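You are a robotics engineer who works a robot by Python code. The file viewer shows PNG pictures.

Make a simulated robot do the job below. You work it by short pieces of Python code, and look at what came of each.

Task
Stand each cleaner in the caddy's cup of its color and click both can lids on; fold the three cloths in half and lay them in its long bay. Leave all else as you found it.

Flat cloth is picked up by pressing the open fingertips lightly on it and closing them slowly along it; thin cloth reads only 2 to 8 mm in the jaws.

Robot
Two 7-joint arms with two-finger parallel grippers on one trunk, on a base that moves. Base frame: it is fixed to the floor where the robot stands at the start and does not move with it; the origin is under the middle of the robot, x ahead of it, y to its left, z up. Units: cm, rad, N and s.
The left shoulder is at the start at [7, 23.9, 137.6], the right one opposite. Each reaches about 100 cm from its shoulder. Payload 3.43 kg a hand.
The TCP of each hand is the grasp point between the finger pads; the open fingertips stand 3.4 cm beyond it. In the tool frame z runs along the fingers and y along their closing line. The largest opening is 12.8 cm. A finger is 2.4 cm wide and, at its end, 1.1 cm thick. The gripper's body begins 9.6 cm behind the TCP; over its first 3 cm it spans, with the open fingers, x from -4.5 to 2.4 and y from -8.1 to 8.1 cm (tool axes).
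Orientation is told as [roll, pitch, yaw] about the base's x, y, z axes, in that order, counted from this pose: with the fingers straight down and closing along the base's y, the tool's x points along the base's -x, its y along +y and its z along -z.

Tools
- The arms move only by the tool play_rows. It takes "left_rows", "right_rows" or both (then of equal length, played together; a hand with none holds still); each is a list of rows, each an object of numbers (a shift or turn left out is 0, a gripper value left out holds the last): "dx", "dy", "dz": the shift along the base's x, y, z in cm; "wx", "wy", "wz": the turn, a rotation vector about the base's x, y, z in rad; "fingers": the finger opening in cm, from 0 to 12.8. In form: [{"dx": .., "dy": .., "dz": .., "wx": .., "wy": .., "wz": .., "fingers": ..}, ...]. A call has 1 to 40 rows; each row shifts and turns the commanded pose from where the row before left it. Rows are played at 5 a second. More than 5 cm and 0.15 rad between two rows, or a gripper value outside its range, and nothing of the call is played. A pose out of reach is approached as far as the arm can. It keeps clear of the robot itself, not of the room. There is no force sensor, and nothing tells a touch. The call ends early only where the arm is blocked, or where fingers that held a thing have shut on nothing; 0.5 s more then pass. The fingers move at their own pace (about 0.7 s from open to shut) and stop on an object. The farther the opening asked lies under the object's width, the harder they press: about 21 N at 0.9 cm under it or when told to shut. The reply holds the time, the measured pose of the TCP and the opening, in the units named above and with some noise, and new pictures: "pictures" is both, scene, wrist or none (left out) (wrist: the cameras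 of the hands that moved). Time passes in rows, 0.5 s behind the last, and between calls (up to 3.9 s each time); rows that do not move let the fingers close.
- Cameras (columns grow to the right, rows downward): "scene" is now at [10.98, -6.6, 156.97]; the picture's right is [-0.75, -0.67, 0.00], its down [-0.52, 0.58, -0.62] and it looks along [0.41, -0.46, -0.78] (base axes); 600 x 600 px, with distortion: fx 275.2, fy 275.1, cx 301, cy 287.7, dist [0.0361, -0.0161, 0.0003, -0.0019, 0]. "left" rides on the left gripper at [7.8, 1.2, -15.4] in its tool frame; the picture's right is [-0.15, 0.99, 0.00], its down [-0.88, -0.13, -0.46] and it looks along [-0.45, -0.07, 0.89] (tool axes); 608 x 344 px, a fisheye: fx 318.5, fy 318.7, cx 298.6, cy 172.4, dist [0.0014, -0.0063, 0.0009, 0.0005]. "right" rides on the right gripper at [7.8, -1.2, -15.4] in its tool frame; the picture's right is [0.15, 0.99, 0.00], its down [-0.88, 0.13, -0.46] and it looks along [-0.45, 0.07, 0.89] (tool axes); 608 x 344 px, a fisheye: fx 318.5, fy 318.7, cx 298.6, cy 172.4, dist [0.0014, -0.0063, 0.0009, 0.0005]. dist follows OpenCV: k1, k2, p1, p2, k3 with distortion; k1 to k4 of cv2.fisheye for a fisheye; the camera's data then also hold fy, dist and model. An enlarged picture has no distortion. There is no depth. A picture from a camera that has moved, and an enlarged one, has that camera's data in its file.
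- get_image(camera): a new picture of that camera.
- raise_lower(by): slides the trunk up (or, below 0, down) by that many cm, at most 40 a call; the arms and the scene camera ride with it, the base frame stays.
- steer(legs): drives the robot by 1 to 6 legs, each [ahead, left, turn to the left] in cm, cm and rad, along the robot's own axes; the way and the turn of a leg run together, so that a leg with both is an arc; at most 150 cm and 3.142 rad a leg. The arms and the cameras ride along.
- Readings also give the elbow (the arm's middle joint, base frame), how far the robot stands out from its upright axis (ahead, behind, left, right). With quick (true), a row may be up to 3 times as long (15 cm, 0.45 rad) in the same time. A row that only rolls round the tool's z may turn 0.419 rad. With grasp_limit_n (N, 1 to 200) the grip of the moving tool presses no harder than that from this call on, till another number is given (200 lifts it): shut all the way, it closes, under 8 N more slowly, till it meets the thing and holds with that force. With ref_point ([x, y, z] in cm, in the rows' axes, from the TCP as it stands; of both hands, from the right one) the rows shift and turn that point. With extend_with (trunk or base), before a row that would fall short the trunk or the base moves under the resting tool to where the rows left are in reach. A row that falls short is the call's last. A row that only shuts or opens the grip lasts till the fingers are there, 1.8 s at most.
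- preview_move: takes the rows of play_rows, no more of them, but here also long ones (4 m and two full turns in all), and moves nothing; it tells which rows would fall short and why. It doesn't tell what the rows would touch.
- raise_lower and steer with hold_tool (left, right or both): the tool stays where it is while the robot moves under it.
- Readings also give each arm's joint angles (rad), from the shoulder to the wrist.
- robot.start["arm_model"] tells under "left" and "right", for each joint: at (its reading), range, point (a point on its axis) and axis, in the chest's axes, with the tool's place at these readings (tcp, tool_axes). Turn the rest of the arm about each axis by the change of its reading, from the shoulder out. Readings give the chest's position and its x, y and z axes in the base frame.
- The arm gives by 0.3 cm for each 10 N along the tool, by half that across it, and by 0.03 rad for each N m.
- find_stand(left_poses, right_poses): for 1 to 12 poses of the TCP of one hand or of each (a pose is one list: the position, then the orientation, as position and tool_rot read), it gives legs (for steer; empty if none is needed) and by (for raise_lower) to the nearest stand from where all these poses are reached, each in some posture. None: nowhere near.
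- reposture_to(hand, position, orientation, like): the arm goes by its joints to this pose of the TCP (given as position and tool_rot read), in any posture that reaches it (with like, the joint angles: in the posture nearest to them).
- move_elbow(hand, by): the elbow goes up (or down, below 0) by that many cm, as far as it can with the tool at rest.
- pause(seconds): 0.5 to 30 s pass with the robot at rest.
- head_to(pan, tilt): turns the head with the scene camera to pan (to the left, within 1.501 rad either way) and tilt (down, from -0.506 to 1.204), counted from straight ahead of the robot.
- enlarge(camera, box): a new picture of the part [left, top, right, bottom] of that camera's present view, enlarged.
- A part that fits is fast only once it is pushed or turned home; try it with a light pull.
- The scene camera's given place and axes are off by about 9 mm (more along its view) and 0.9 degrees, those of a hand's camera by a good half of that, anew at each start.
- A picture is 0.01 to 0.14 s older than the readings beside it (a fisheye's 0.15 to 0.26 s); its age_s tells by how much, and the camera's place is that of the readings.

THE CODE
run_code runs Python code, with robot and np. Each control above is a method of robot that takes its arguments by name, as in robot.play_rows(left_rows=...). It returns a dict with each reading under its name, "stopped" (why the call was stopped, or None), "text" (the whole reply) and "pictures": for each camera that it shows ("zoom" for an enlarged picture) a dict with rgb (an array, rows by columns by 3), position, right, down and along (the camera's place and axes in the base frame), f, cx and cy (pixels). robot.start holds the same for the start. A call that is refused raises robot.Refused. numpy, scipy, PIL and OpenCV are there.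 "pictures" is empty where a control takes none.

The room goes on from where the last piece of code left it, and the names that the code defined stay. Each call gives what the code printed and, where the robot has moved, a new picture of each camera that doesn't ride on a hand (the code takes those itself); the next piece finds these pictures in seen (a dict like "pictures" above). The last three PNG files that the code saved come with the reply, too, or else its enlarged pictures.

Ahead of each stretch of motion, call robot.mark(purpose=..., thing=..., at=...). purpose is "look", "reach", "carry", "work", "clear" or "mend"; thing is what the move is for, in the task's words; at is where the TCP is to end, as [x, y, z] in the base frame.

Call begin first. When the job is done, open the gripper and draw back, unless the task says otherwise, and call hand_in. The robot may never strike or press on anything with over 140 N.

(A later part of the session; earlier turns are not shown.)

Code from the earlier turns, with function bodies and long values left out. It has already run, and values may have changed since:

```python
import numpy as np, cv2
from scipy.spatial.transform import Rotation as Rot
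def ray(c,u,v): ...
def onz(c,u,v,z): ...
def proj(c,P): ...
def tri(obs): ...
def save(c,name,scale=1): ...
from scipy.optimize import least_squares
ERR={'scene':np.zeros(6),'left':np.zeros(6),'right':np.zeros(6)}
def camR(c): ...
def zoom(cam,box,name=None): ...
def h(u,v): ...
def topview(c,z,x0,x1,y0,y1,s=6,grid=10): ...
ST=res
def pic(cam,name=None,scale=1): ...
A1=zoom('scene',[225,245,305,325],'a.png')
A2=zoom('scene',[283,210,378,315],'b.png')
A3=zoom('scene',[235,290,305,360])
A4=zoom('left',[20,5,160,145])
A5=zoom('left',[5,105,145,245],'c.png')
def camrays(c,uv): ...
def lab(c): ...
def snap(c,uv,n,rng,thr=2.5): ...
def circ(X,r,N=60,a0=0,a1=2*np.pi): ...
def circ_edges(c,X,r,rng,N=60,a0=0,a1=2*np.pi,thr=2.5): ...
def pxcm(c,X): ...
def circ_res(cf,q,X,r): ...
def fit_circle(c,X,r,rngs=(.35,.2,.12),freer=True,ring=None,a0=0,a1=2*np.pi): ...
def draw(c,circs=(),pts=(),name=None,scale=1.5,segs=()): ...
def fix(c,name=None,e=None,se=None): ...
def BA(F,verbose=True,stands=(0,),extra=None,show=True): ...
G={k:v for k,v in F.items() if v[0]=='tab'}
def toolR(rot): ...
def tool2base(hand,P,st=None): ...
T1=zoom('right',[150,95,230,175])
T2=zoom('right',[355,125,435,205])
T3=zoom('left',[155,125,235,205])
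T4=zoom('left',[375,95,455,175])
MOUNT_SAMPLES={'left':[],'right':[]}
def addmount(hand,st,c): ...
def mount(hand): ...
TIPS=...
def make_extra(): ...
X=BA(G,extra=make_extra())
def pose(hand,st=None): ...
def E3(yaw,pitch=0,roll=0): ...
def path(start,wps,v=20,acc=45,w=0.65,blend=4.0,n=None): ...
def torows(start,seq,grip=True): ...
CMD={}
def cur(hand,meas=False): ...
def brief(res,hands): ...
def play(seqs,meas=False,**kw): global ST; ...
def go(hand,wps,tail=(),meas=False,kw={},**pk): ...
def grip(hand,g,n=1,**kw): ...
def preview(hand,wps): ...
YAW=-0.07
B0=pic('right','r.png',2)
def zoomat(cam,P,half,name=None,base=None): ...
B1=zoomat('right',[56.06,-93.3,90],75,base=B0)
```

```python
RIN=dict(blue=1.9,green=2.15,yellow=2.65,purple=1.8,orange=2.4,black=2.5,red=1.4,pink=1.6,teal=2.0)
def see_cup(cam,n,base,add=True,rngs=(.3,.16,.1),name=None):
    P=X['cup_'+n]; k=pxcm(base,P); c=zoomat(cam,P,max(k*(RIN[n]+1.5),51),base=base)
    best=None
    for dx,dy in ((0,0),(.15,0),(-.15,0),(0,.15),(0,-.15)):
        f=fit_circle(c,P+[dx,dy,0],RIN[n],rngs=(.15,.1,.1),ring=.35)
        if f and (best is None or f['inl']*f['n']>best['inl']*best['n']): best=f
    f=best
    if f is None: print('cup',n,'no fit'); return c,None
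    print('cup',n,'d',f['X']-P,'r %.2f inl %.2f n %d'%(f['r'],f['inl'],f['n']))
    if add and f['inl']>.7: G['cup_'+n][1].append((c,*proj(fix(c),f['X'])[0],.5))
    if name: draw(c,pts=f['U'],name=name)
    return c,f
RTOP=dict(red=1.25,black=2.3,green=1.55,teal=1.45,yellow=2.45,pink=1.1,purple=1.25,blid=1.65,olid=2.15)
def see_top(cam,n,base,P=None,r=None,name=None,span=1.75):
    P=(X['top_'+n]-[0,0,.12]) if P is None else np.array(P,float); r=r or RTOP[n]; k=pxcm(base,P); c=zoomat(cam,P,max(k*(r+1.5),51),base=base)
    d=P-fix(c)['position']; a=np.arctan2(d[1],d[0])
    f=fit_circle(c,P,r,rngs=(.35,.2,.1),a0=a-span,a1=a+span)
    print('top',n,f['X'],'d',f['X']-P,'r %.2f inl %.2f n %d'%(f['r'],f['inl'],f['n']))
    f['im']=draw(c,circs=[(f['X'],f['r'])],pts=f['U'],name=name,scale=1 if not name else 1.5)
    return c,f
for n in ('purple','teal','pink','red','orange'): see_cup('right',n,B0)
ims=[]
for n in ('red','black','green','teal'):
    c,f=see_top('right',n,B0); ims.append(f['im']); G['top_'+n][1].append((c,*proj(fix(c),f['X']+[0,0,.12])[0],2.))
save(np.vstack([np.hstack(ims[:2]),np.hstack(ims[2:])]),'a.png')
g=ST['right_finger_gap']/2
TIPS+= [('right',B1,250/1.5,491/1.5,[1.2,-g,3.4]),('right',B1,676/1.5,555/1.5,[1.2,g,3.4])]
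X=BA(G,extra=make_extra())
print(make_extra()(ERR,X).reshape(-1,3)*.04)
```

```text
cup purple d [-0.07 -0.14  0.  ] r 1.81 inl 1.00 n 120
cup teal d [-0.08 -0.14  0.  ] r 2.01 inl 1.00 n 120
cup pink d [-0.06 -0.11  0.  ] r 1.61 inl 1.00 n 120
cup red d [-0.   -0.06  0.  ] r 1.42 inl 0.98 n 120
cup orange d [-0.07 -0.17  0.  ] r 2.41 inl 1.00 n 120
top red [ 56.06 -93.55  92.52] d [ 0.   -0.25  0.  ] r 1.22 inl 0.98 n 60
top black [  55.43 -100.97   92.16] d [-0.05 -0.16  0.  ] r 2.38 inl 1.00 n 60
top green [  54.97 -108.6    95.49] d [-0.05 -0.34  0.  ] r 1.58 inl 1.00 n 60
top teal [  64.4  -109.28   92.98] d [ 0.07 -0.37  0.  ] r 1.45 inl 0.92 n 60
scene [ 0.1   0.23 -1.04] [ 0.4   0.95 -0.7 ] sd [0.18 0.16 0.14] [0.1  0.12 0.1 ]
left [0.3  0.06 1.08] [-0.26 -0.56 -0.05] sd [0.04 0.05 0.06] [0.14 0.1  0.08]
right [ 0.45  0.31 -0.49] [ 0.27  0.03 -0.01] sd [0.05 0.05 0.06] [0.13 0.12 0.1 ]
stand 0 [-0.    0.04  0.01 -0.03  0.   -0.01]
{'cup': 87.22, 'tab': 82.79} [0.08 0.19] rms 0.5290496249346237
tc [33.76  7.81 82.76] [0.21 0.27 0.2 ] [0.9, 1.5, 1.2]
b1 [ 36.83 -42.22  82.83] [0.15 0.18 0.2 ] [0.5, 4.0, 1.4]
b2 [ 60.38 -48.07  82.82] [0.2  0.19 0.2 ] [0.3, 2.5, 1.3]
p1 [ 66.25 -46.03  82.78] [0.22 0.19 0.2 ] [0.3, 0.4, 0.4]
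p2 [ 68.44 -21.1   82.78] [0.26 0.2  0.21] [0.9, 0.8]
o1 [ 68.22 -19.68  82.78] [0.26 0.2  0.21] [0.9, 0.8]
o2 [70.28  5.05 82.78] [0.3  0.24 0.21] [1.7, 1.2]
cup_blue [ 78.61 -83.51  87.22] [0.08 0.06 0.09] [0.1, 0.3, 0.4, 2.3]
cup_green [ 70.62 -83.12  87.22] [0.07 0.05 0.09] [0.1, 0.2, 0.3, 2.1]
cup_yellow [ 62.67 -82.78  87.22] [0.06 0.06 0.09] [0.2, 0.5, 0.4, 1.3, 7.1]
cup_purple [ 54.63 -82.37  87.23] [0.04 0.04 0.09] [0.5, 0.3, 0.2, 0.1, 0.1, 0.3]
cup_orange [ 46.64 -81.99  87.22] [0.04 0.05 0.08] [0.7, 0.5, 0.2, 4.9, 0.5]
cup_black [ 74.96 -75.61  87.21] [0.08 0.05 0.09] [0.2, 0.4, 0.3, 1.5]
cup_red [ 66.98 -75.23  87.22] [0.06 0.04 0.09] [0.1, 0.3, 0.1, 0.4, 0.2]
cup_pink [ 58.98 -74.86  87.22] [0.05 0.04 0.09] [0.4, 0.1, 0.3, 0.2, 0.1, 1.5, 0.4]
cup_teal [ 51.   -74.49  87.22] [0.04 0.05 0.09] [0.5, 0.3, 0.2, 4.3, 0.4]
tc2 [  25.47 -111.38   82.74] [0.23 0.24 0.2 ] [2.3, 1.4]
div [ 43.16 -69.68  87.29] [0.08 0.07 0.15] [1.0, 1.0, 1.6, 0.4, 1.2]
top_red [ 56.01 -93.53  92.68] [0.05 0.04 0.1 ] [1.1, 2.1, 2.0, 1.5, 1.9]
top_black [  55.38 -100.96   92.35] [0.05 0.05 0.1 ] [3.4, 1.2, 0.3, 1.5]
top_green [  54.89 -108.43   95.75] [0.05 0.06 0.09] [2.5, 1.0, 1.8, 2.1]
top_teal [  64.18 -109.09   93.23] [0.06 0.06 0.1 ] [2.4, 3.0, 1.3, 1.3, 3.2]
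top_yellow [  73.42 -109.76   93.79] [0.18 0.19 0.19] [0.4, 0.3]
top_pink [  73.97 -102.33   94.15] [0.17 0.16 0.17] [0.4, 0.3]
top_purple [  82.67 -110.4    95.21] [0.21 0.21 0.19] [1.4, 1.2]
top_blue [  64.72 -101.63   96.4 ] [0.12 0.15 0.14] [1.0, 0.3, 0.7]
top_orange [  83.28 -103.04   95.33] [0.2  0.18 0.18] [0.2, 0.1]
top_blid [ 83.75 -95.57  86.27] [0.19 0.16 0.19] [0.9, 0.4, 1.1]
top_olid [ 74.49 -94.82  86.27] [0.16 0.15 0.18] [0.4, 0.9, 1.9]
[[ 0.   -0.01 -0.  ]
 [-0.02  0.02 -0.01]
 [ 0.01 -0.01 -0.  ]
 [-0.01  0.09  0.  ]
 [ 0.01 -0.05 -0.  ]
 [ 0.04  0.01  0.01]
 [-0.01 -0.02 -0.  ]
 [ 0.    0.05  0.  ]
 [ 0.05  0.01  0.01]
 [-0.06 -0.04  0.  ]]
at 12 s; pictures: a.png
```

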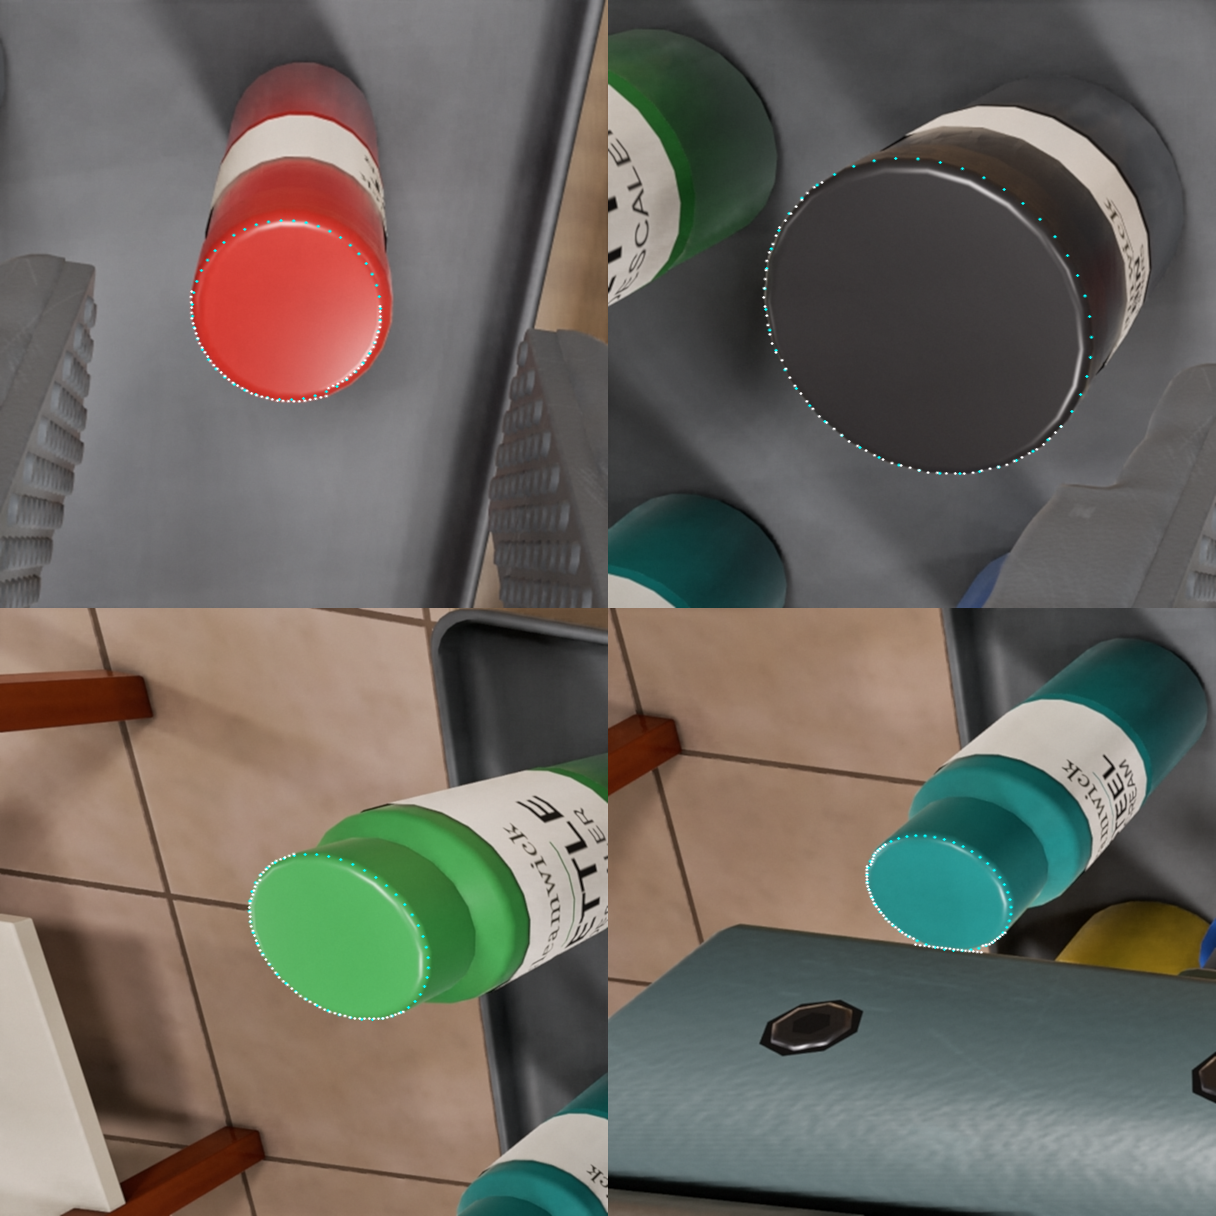

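```python
def foot(c,P,r,z0,span=1.1):
    cf=fix(c); d=cf['position']-P; a=np.arctan2(d[1],d[0]); z=z0
    for rg in (.3,.15,.1):
        Pz=np.r_[P[:2],z]; U=circ_edges(c,Pz,r,max(rg*pxcm(c,Pz),1.5),N=40,a0=a-span,a1=a+span); q=camrays(c,U)
        s=least_squares(lambda x:circ_res(cf,q,np.r_[P[:2],x[0]],r),[z],loss='cauchy',f_scale=.03); z=s.x[0]
    return round(z,2),round(float(np.mean(abs(s.fun)<.05)),2)
for n,c in (('teal',A3),('purple',A3),('pink',A3),('yellow',A1),('red',A1),('black',A1),('teal',A4),('purple',A4),('pink',A5)):
    print(n,foot(c,X['cup_'+n],RIN[n]+.36,83.2))
RB={k:v-.115 for k,v in RIN.items()}
for n in ('red','black','green','teal','blue','yellow','pink','orange'): print(n,foot(A2,X['top_'+n],RB[n],83.2))
print(foot(A1,X['top_olid'],2.15,83.2),foot(A1,X['top_blid'],1.65,83.2),foot(A5,X['top_olid'],2.15,83.2))
draw(A2,circs=[(np.r_[X['top_'+n][:2],83.2],RB[n]) for n in RB]+[(np.r_[X['top_'+n][:2],z],RTOP[n]) for n in ('olid','blid') for z in (83.2,86.2)],name='a.png',scale=2);None
```

```text
teal (np.float64(83.6), 1.0)
purple (np.float64(83.61), 1.0)
pink (np.float64(83.59), 1.0)
yellow (np.float64(83.56), 1.0)
red (np.float64(83.61), 1.0)
black (np.float64(83.61), 1.0)
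teal (np.float64(83.61), 1.0)
purple (np.float64(83.65), 1.0)
pink (np.float64(83.61), 1.0)
red (np.float64(83.25), 0.5)
black (np.float64(83.43), 0.38)
green (np.float64(83.22), 0.57)
teal (np.float64(83.2), 0.46)
blue (np.float64(83.59), 0.53)
yellow (np.float64(83.2), 0.61)
pink (np.float64(83.14), 0.61)
orange (np.float64(83.13), 0.39)
(np.float64(83.24), 1.0) (np.float64(83.24), 0.85) (np.float64(83.32), 1.0)
at 12 s; pictures: a.png
```

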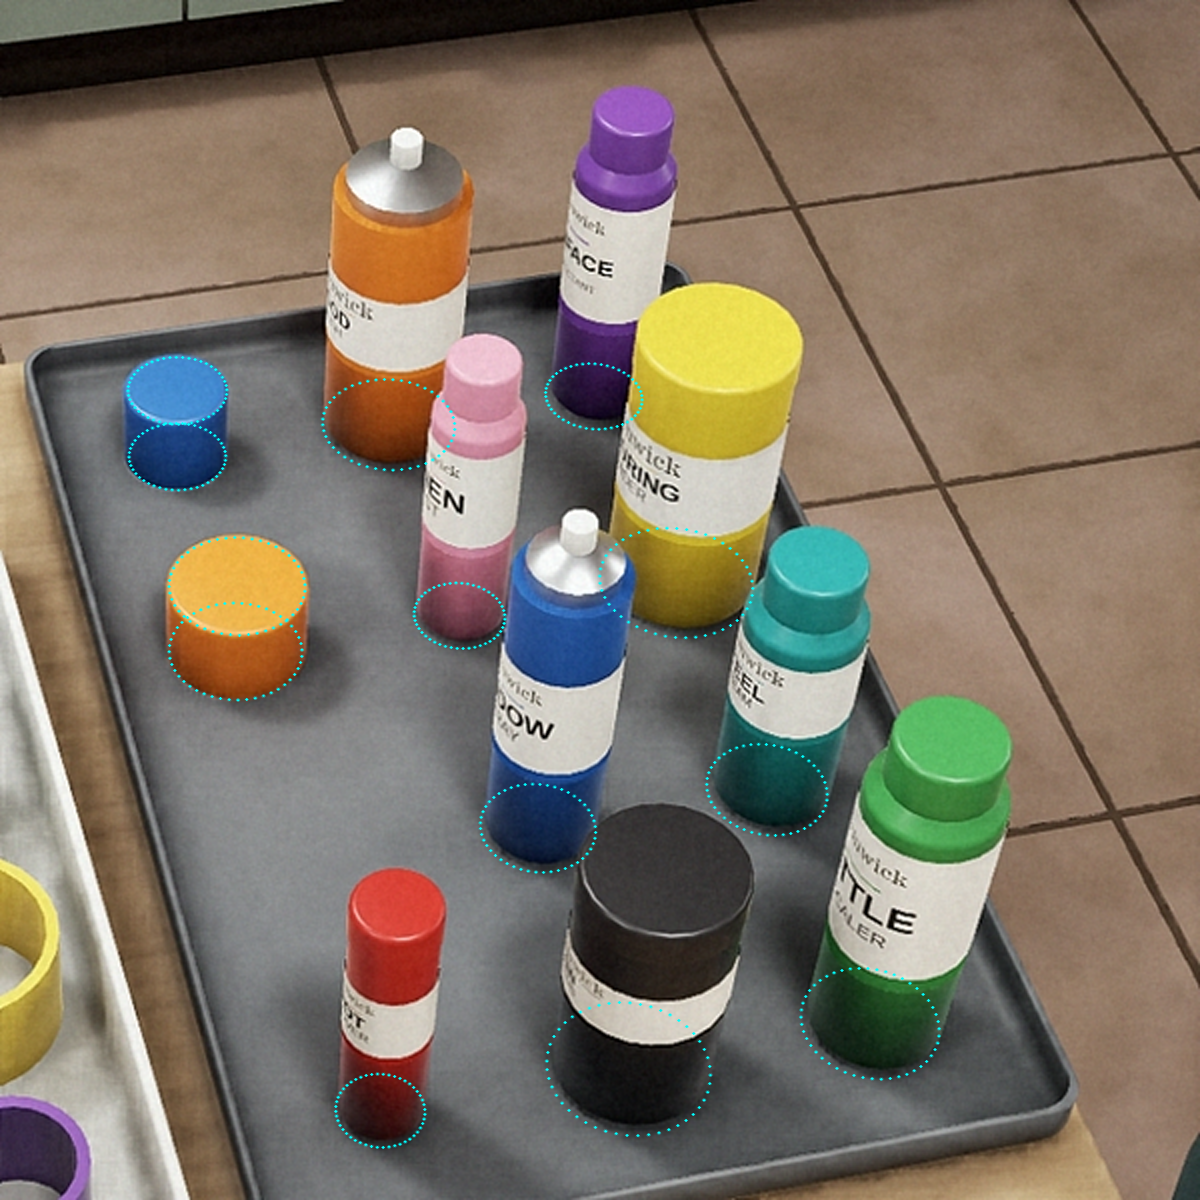

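```python
ZG=91.2; ZT=83.25; ZC=83.6; ZRIM=87.22
HELD={}
def hand_T(hand='right'):
    p,R=pose(hand); return p,R.as_matrix()
def pick(n,xy,zg=ZG):
    go('right',[dict(p=[xy[0],xy[1],zg+2.0],R=E3(YAW),v=14,b=1),dict(p=[xy[0],xy[1],zg],v=8)],meas=True)
    grip('right',max(2*RB[n]-1.2,0))
    p,M=hand_T(); foot=np.array([xy[0],xy[1],ZT]); loc=M.T@(foot-p); print('foot in hand',loc)
    HELD.update(n=n,foot=loc,axis=M.T@np.array([0,0,1.]))
def held_now():
    p,M=hand_T(); return p+M@HELD['foot'],M@HELD['axis']
def carry(n,zlift,zh=88.1):
    C=X['cup_'+n]; p=cur('right')[0]; dz=p[2]-ZT
    robot.mark(purpose='carry',thing=n+' cleaner',at=[float(C[0]),float(C[1]),float(ZC+dz)])
    go('right',[dict(p=[p[0],p[1],zlift+dz],b=2.5,v=16),dict(p=[C[0],C[1],zlift+dz],b=min(3,zlift-zh)),dict(p=[C[0],C[1],zh+dz],v=10)])
pick('red',[56.0,-93.47])
B2=pic('right'); c,f=see_top('right','red',B2,r=1.3,name='b.png')
carry('red',90.2)
B3=pic('right','r.png',2)
Fo,ax=held_now(); print('foot',Fo,ax,'cup',X['cup_red'])
B4=zoomat('right',X['cup_red'],55,base=B3)
draw(B4,circs=[(X['cup_red'],RIN['red']),(X['cup_red'],RIN['red']+.36),(Fo+[0,0,.25],1.28,(255,255,0))],name='a.png');None
```

```text
right [ 55.96 -93.51  91.17] [0.0, -0.005, -0.072] gap 4.73 | cmd [ 56.   -93.47  91.2 ] | elbow [41.4, -121.9, 127.0] q [0.45, 1.33, -0.94, 2.01, 1.14, -1.25, 1.28]
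t 13.7 chest [-3.62, -73.53, 137.54] stopped None
right [ 56.   -93.51  91.21] [0.0, -0.004, -0.072] gap 2.45 | cmd [ 56.   -93.47  91.2 ] | elbow [41.4, -121.9, 127.0] q [0.45, 1.33, -0.94, 2.01, 1.15, -1.25, 1.28]
t 14.3 chest [-3.61, -73.53, 137.54] stopped None
foot in hand [-0.03  0.04 -7.96]
top red [ 56.06 -93.53  92.56] d [0.05 0.   0.  ] r 1.27 inl 0.97 n 60
right [ 66.91 -75.23  96.03] [0.0, -0.004, -0.072] gap 2.45 | cmd [ 66.98 -75.23  96.05] | elbow [50.1, -105.0, 119.1] q [0.84, 0.87, -0.94, 1.65, 1.12, -1.63, 1.23]
t 17.1 chest [-3.55, -73.42, 137.47] stopped None
foot [ 66.91 -75.19  88.07] [ 0. -0.  1.] cup [ 66.98 -75.23  87.22]
at 17 s; pictures: scene, b.png, r.png, a.png
```

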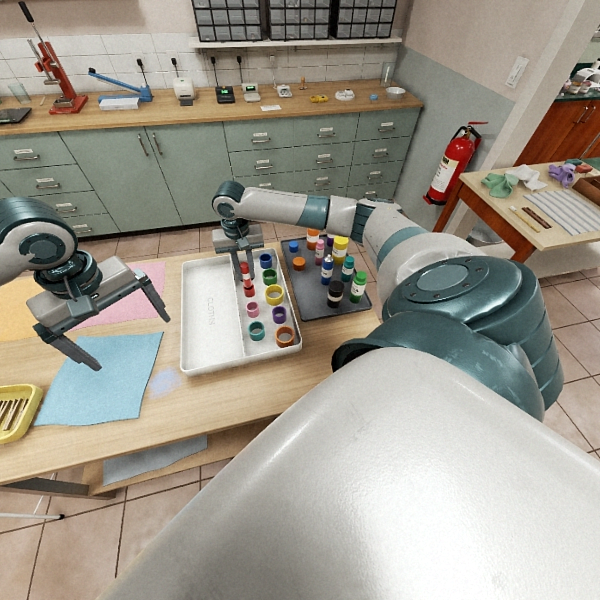

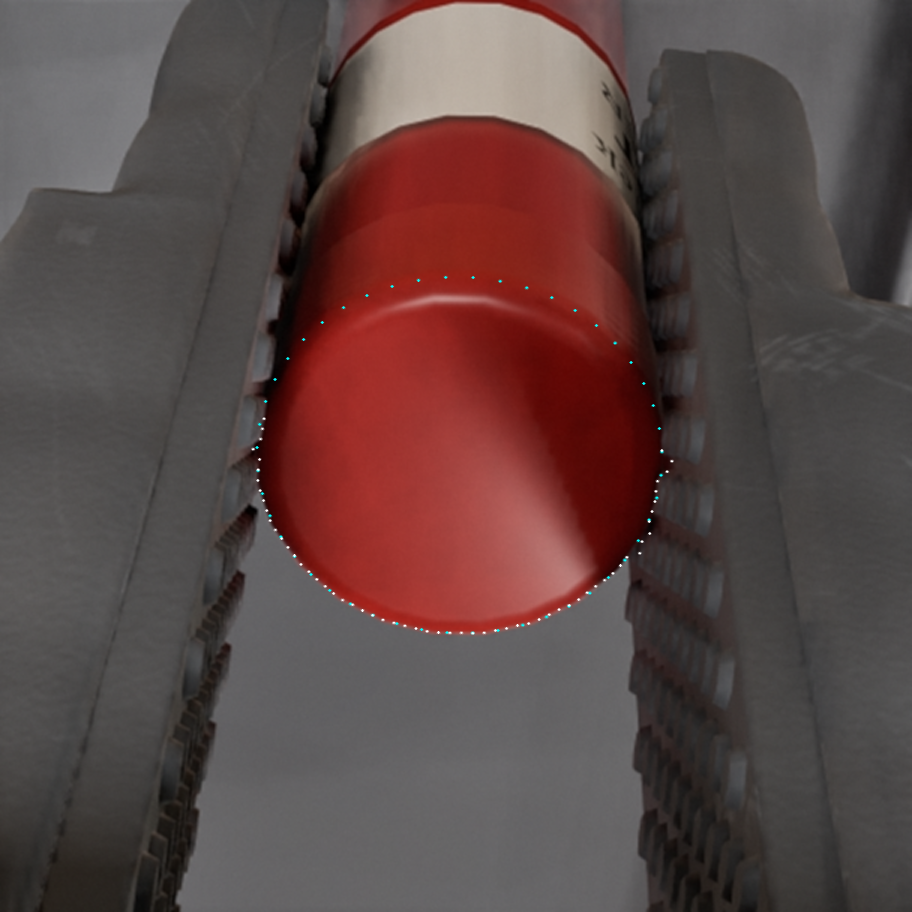

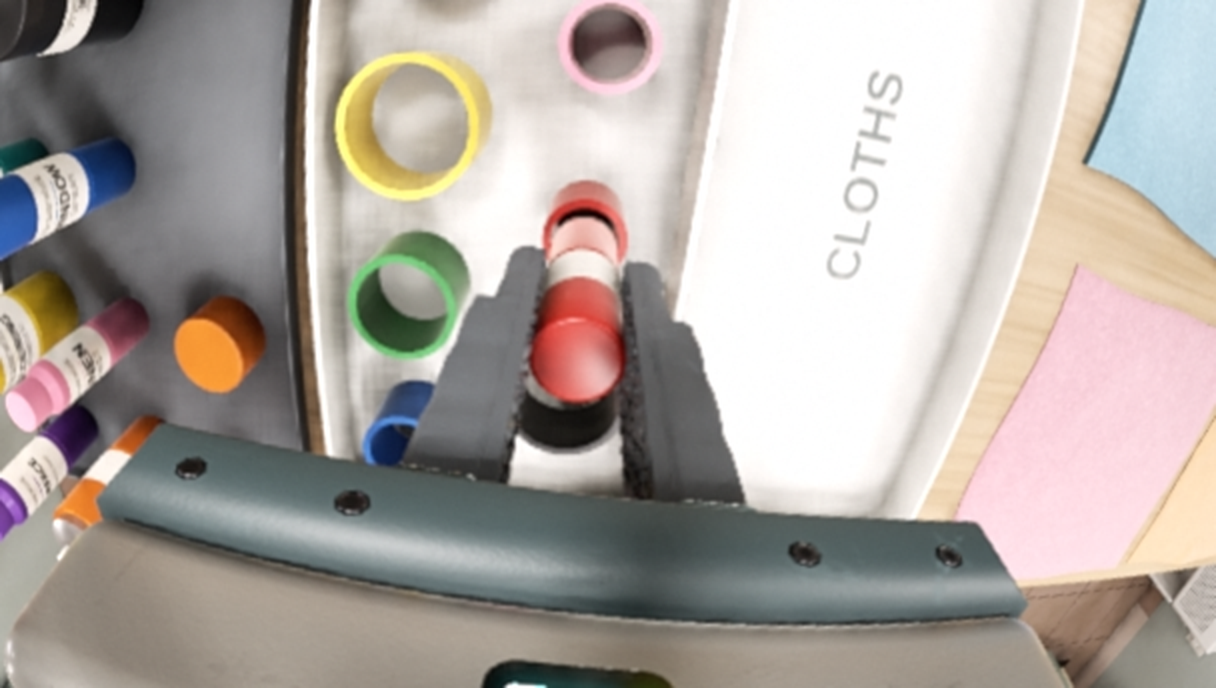

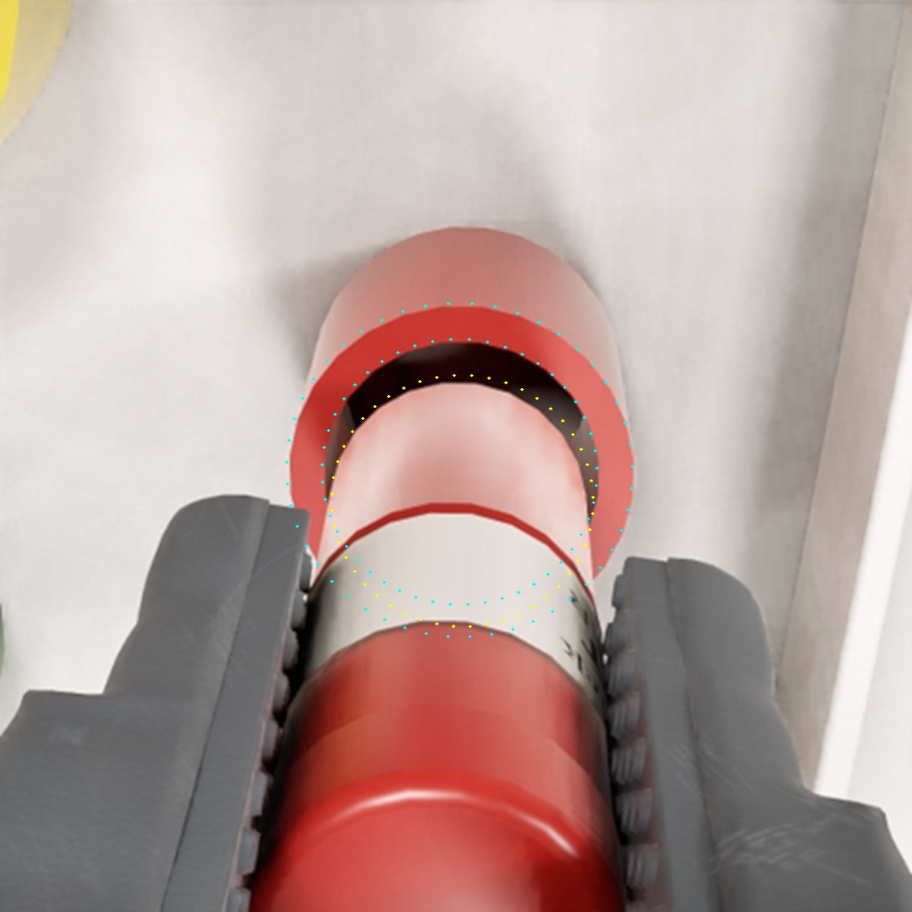

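```python
addmount('right',ST,B3)
for n in ('green','yellow','pink'): see_cup('right',n,B3)
ims=[]
for n in ('olid','pink'):
    c,f=see_top('right',n,B3); ims.append(f['im']); G['top_'+n][1].append((c,*proj(fix(c),f['X']+[0,0,.12])[0],2.))
save(np.hstack(ims),'a.png')
def intool(c,u,v,xp,hand='right'):
    p,M=hand_T(hand); cf=fix(c); d=M.T@ray(cf,u,v); o=M.T@(cf['position']-p)
    return o+d*(xp-o[0])/d[0]
for uv in [(655,268),(668,300),(672,320),(690,325),(705,380),(728,440),(745,500),(520,250),(503,285),(497,297),(477,298),(440,380),(405,458)]:
    print(uv,intool(B3,*h(*uv),1.2))
X=BA(G,extra=make_extra(),show=False)
for k in X:
    if k[:3] in('cup','top'): print(k,X[k])
```

```text
cup green d [-0.01  0.09  0.  ] r 2.14 inl 1.00 n 120
cup yellow d [0.   0.12 0.  ] r 2.64 inl 1.00 n 120
cup pink d [0.08 0.03 0.  ] r 1.60 inl 1.00 n 112
top olid [ 74.52 -94.71  86.15] d [0.02 0.11 0.  ] r 2.22 inl 1.00 n 60
top pink [  74.07 -102.35   94.03] d [ 0.09 -0.01  0.  ] r 1.11 inl 1.00 n 60
(655, 268) [  1.2    3.22 -10.12]
(668, 300) [ 1.2   3.43 -6.61]
(672, 320) [ 1.2   3.38 -4.75]
(690, 325) [ 1.2   4.02 -4.53]
(705, 380) [ 1.2   3.97 -0.6 ]
(728, 440) [1.2  4.13 2.51]
(745, 500) [1.2  4.12 4.92]
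(520, 250) [ 1.2  -2.67 -9.99]
(503, 285) [ 1.2  -2.84 -5.82]
(497, 297) [ 1.2  -2.89 -4.65]
(477, 298) [ 1.2  -3.56 -4.34]
(440, 380) [ 1.2  -3.6   1.38]
(405, 458) [ 1.2  -3.67  4.89]
scene [ 0.02  0.23 -1.12] [ 0.38  0.98 -0.71] sd [0.18 0.16 0.13] [0.1  0.11 0.09]
left [0.27 0.03 1.09] [-0.34 -0.46 -0.01] sd [0.04 0.05 0.06] [0.11 0.08 0.08]
right [ 0.46  0.34 -0.49] [ 0.34 -0.01  0.02] sd [0.04 0.05 0.06] [0.13 0.1  0.08]
stand 0 [-0.02  0.15  0.   -0.04  0.    0.  ]
{'cup': 87.14, 'tab': 82.68} [0.07 0.18] rms 0.5380116145710742
cup_blue [ 78.67 -83.48  87.14]
cup_green [ 70.65 -83.08  87.14]
cup_yellow [ 62.68 -82.71  87.15]
cup_purple [ 54.66 -82.34  87.15]
cup_orange [ 46.65 -81.96  87.14]
cup_black [ 75.02 -75.58  87.13]
cup_red [ 67.03 -75.2   87.13]
cup_pink [ 59.03 -74.82  87.13]
cup_teal [ 51.02 -74.44  87.14]
top_red [ 56.04 -93.53  92.61]
top_black [  55.4  -100.98   92.3 ]
top_green [  54.9  -108.45   95.72]
top_teal [  64.21 -109.11   93.18]
top_yellow [  73.46 -109.78   93.73]
top_pink [  74.02 -102.34   94.13]
top_purple [  82.73 -110.43   95.15]
top_blue [  64.75 -101.63   96.35]
top_orange [  83.35 -103.05   95.26]
top_blid [ 83.82 -95.57  86.18]
top_olid [ 74.55 -94.82  86.17]
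at 17 s; pictures: a.png
```

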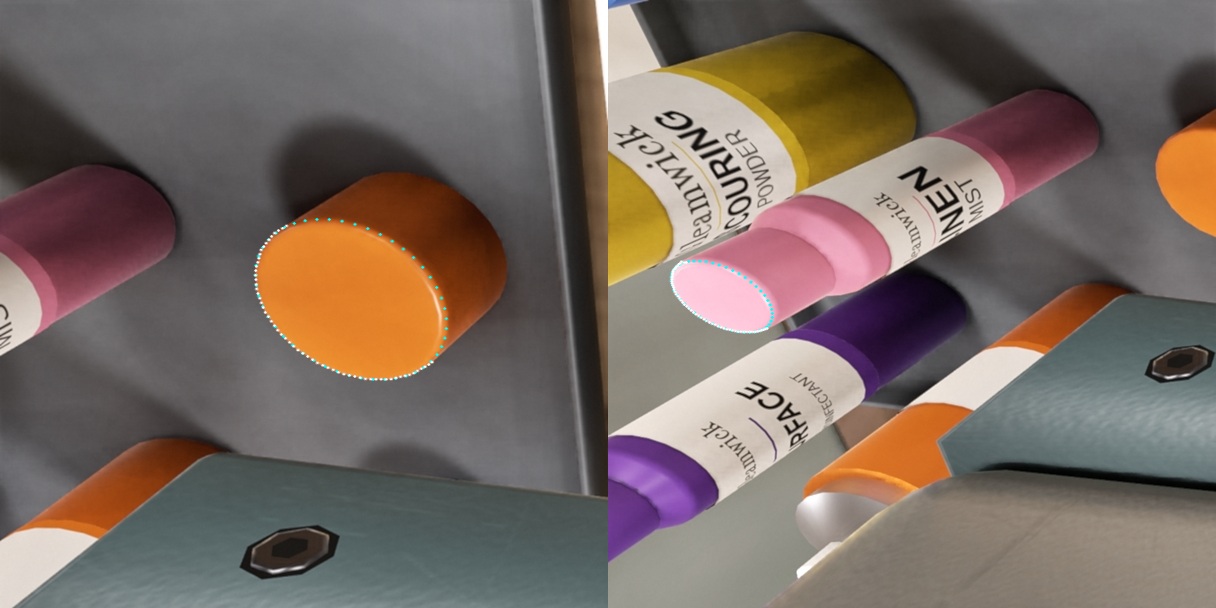

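```python
for uv in [(655,268),(668,300),(672,320),(690,325),(705,380),(728,440),(745,500),(520,250),(503,285),(497,297),(477,298),(440,380),(405,458)]:
    print(uv,intool(B3,*h(*uv),-1.2), intool(B3,*h(*uv),-0.8))
c=zoom('scene',[195,190,295,290],'a.png')
```

```text
(655, 268) [-1.2   2.17 -3.12] [-0.8   2.34 -4.28]
(668, 300) [-1.2   2.32 -0.54] [-0.8   2.5  -1.55]
(672, 320) [-1.2   2.29  0.83] [-0.8   2.47 -0.1 ]
(690, 325) [-1.2   2.75  0.98] [-0.8   2.96  0.07]
(705, 380) [-1.2   2.71  3.86] [-0.8   2.92  3.12]
(728, 440) [-1.2   2.83  6.13] [-0.8   3.05  5.53]
(745, 500) [-1.2   2.82  7.9 ] [-0.8   3.04  7.41]
(520, 250) [-1.2  -2.14 -3.02] [-0.8  -2.23 -4.19]
(503, 285) [-1.2  -2.26  0.03] [-0.8  -2.36 -0.94]
(497, 297) [-1.2  -2.3   0.89] [-0.8  -2.4  -0.03]
(477, 298) [-1.2  -2.79  1.12] [-0.8  -2.92  0.21]
(440, 380) [-1.2  -2.82  5.31] [-0.8  -2.95  4.65]
(405, 458) [-1.2  -2.86  7.88] [-0.8  -2.99  7.38]
at 17 s; pictures: a.png
```

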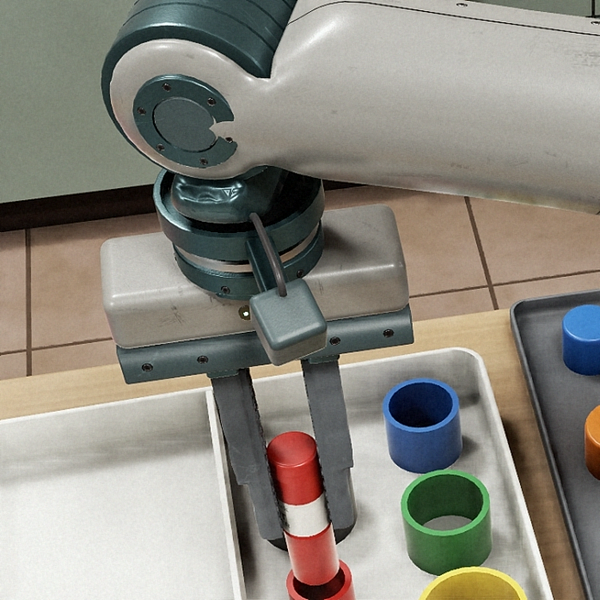

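```python
ZT=83.17; ZC=83.52; ZRIM=87.14
def insert(n,corr=(0,0),extra=0.03):
    Fo,ax=held_now(); C=X['cup_'+n]; p,_=pose('right')
    d=np.r_[C[:2]-Fo[:2]+np.array(corr),0]; drop=Fo[2]-ZC-extra
    print('corr',d,'drop',drop)
    go('right',[dict(p=p+d+[0,0,-.45],R=E3(YAW),v=3,b=.2),dict(p=p+d+[0,0,-1.6],v=4,b=.1),dict(p=p+d+[0,0,-drop],v=7)],meas=True)
    print('foot',held_now()[0])
def release_to(n,nxt,xy,ztr,zg=ZG,gn=None,thing=None,stop=None):
    p=cur('right')[0]; g0=2*RB[n]+1.6; gn=gn or 2*RB[nxt]+1.6
    robot.mark(purpose='clear',thing=n+' cleaner',at=[float(p[0]),float(p[1]),float(ztr)])
    grip('right',g0)
    robot.mark(purpose='reach',thing=thing or nxt+' cleaner',at=[float(xy[0]),float(xy[1]),float(zg)])
    zs=stop or zg
    go('right',[dict(p=[p[0],p[1],ztr+1],b=2.5,v=16,R=E3(YAW)),dict(p=[xy[0],xy[1],ztr+1],b=2.5,g=gn),dict(p=[xy[0],xy[1],zs],v=12)])
HELD['foot'][2]-=0.08
insert('red',corr=(-.03,.03))
B5=zoomat('right',X['cup_red'],60,name='a.png')
```

```text
corr [0.09 0.02 0.  ] drop 4.440000639999156
right [ 66.98 -75.27  91.6 ] [0.0, 0.0, -0.072] gap 2.45 | cmd [ 67.   -75.21  91.59] | elbow [49.4, -104.5, 117.3] q [0.79, 0.84, -0.95, 1.58, 1.08, -1.56, 1.2]
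t 18.6 chest [-3.56, -73.42, 137.47] stopped None
foot [ 66.95 -75.23  83.56]
at 19 s; pictures: scene, a.png
```

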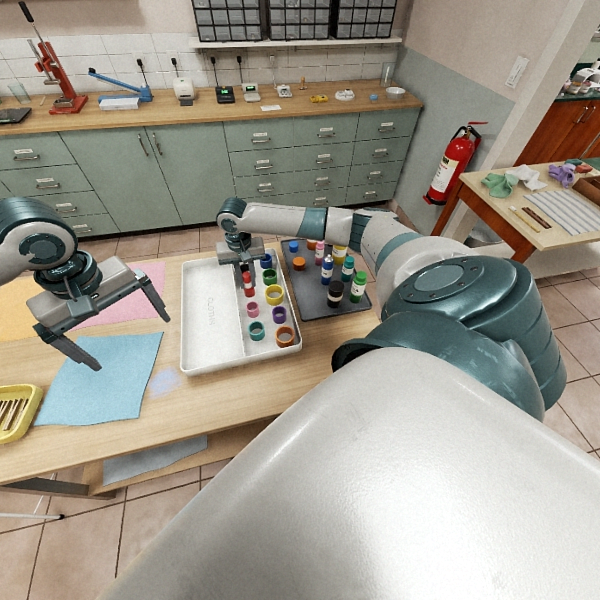

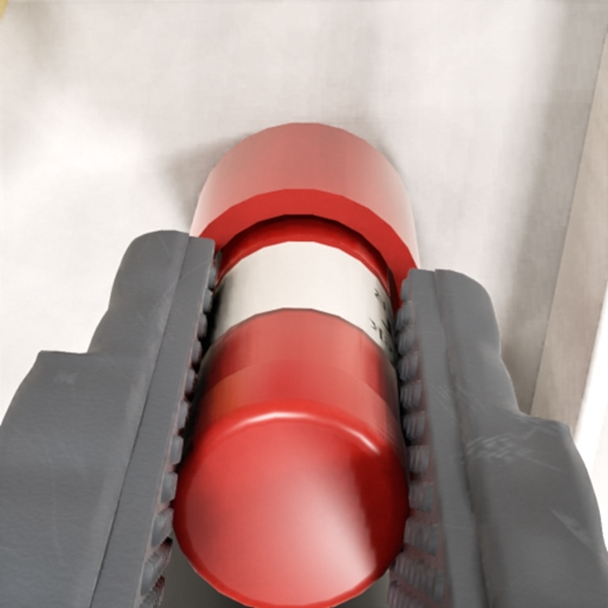

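```python
RB={k:v-.125 for k,v in RIN.items()}
release_to('red','black',X['top_black'],98.0)
B=pic('right','r.png',2); c,f=see_top('right','black',B,r=2.38,name='a.png')
```

```text
right [ 67.04 -75.28  91.63] [0.0, 0.002, -0.073] gap 4.14 | cmd [ 67.   -75.21  91.59] | elbow [49.4, -104.5, 117.4] q [0.79, 0.84, -0.95, 1.58, 1.08, -1.56, 1.2]
t 19.1 chest [-3.57, -73.42, 137.47] stopped None
right [  55.4  -101.06   91.2 ] [0.002, -0.003, -0.072] gap 6.15 | cmd [  55.4  -100.98   91.2 ] | elbow [39.1, -125.1, 132.9] q [0.35, 1.5, -0.97, 1.99, 1.22, -1.04, 1.17]
t 22.6 chest [-3.63, -73.56, 137.48] stopped None
top black [  55.37 -101.01   92.18] d [-0.02 -0.03  0.  ] r 2.33 inl 1.00 n 60
at 23 s; pictures: scene, r.png, a.png
```

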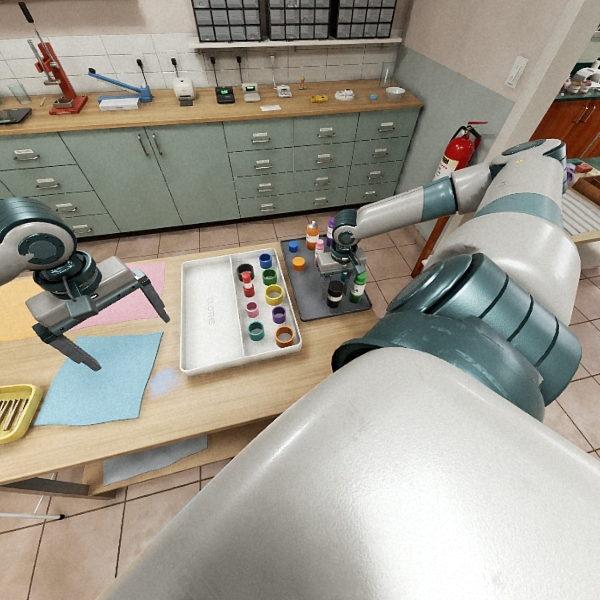

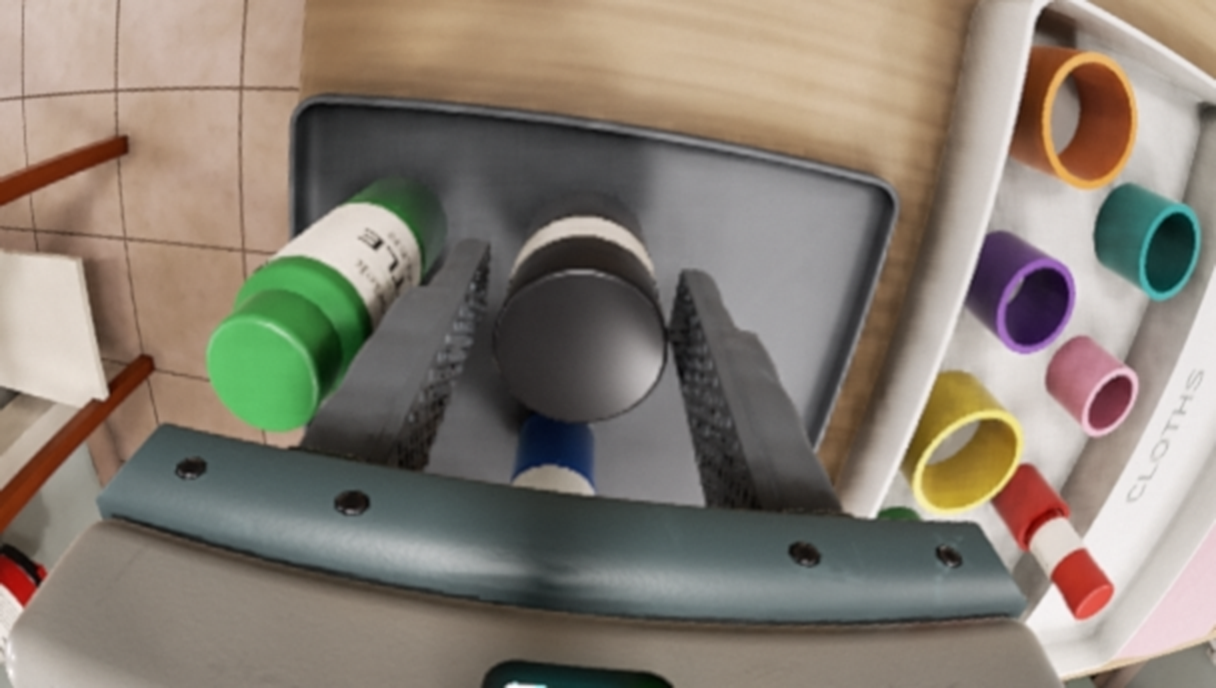

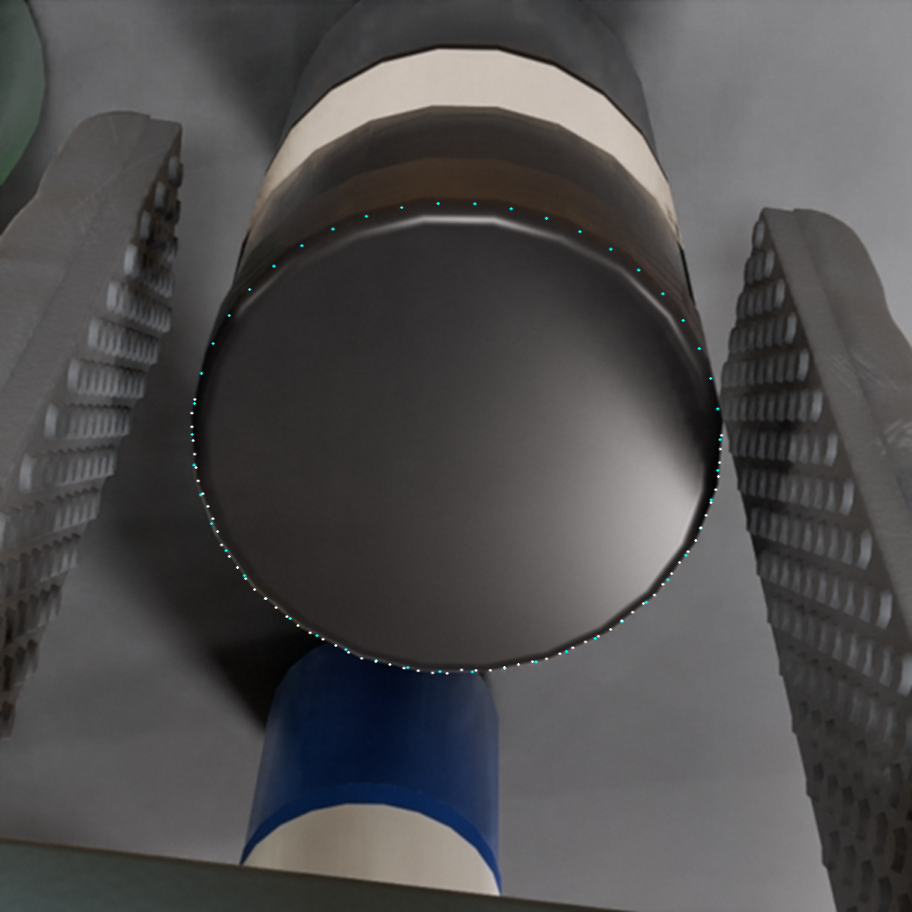

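```python
OBS={n:[*X['top_'+n][:2],RB[n],X['top_'+n][2]] for n in RB}
OBS['blid']=[*X['top_blid'][:2],1.75,86.2]; OBS['olid']=[*X['top_olid'][:2],2.25,86.2]
HT={n:X['top_'+n][2]-ZT for n in RB}
for n in RIN: OBS['cup_'+n]=[*X['cup_'+n][:2],RIN[n]+.36,ZRIM]
def placed(n): OBS[n]=[*X['cup_'+n][:2],RB[n],ZC+HT[n]]
placed('red')
def clearance(seq,start,held=None,skip=()):
    pts=[start]+list(seq); worst={}
    for a,b in zip(pts[:-1],pts[1:]):
        for t in (0,.25,.5,.75,1):
            p=a[0]*(1-t)+b[0]*t; M=b[1].as_matrix(); g=max(a[2],b[2]) if held is None else 2*held[0]
            Q=[[x,s*(g/2+y),z] for x in(-1.2,0,1.2) for s in(-1,1) for y,z in((0,-3.4),(1.1,-3.4),(1.6,.9),(0,.9))]+[[x,y,9.6] for x in(-2.4,1,4.5) for y in(-8,-4,0,4,8)]
            if held: Q+=[[held[0]*np.cos(k),held[0]*np.sin(k),held[1]] for k in np.arange(0,6.28,.4)]+[[0,0,held[1]]]
            Q=p+np.array(Q)@M.T
            for n,(x,y,r,z) in OBS.items():
                if n in skip: continue
                dr=np.hypot(Q[:,0]-x,Q[:,1]-y)-r; dz=Q[:,2]-z
                d=np.where((dr>0)&(dz>0),np.hypot(dr,dz),np.maximum(dr,dz)).min(); worst[n]=min(worst.get(n,99),d)
    return sorted([(round(float(v),2),k) for k,v in worst.items()])[:4]
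def close_on(n,xy):
    grip('right',max(2*RB[n]-1.2,0))
    p,M=hand_T(); loc=M.T@(np.array([xy[0],xy[1],ZT])-p); print('foot in hand',loc); loc[1]*=.3
    HELD.update(n=n,foot=loc,axis=M.T@np.array([0,0,1.]))
def carry(n,zlift,zh=88.0,via=(),dry=False,minclear=1.2):
    C=X['cup_'+n]; p=cur('right')[0]; dz=p[2]-ZT; off=-(E3(YAW).apply(HELD['foot']))[:2] if not dry else np.zeros(2)
    wps=[dict(p=[p[0],p[1],zlift+dz],b=3,v=16)]+[dict(p=[x,y,z+dz],b=5) for x,y,z in via]+[dict(p=[C[0]+off[0],C[1]+off[1],max(zlift if not via else via[-1][2],90)+dz],b=3),dict(p=[C[0]+off[0],C[1]+off[1],zh+dz],v=10)]
    s=path(cur('right'),wps); cl=clearance(s,cur('right'),held=(RB[n],-dz),skip=(n,'cup_'+n)); print('clear',cl,len(s))
    if dry: return
    assert cl[0][0]>minclear
    robot.mark(purpose='carry',thing=n+' cleaner',at=[float(C[0]),float(C[1]),float(ZC+dz)])
    play({'right':s})
def check(n,name='a.png'):
    B=pic('right'); Fo,ax=held_now(); C=X['cup_'+n]; print('foot',Fo,ax.round(3).tolist(),'cup',C)
    c=zoomat('right',C,max(55,pxcm(B,C)*(RIN[n]+1.6)),base=B); cf=fix(c)
    d=cf['position']-C; a=np.arctan2(d[1],d[0])
    f=fit_circle(c,C,RIN[n],rngs=(.17,.12,.1),ring=.35,freer=False,a0=a-1.25,a1=a+1.25)
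    f2=fit_circle(c,Fo+[0,0,.27],RB[n]-.02,rngs=(.15,.12,.08),freer=False,a0=a-1.1,a1=a+1.1)
    print('cup seen',f['X']-C,f['inl'],'foot seen',f2['X']-Fo-[0,0,.27],f2['inl'])
    draw(c,circs=[(C,RIN[n]),(C,RIN[n]+.35),(Fo+[0,0,.27],RB[n]-.02,(255,255,0))],name=name)
    return B,(f['X']-C)[:2]-(f2['X']-Fo)[:2]
c,f=see_top('right','green',B,name='b.png'); XY={'green':f['X'][:2]}
close_on('black',[55.39,-101.0])
carry('black',91)
B,corr=check('black'); print(corr)
```

```text
top green [  54.85 -108.38   95.6 ] d [-0.05  0.07  0.  ] r 1.55 inl 1.00 n 60
right [  55.42 -101.07   91.19] [0.002, 0.0, -0.072] gap 4.69 | cmd [  55.4  -100.98   91.2 ] | elbow [39.2, -125.1, 132.9] q [0.35, 1.5, -0.96, 1.99, 1.22, -1.04, 1.17]
t 23.3 chest [-3.65, -73.56, 137.48] stopped None
foot in hand [-0.03  0.05 -8.02]
clear [(1.49, 'green'), (2.97, 'red'), (3.1, 'blue'), (3.86, 'cup_green')] 14
right [ 75.1  -75.71  96.04] [0.0, 0.0, -0.072] gap 4.69 | cmd [ 75.05 -75.59  96.03] | elbow [51.9, -100.9, 119.8] q [0.93, 0.78, -0.91, 1.32, 1.1, -1.62, 0.99]
t 26.5 chest [-3.51, -73.41, 137.53] stopped None
foot [ 75.07 -75.69  88.02] [0.0, 0.002, 1.0] cup [ 75.02 -75.58  87.13]
cup seen [0.02 0.01 0.  ] 0.9830508474576272 foot seen [ 0.14  0.05 -0.  ] 0.95
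[-0.13 -0.04]
at 26 s; pictures: scene, b.png, a.png
```

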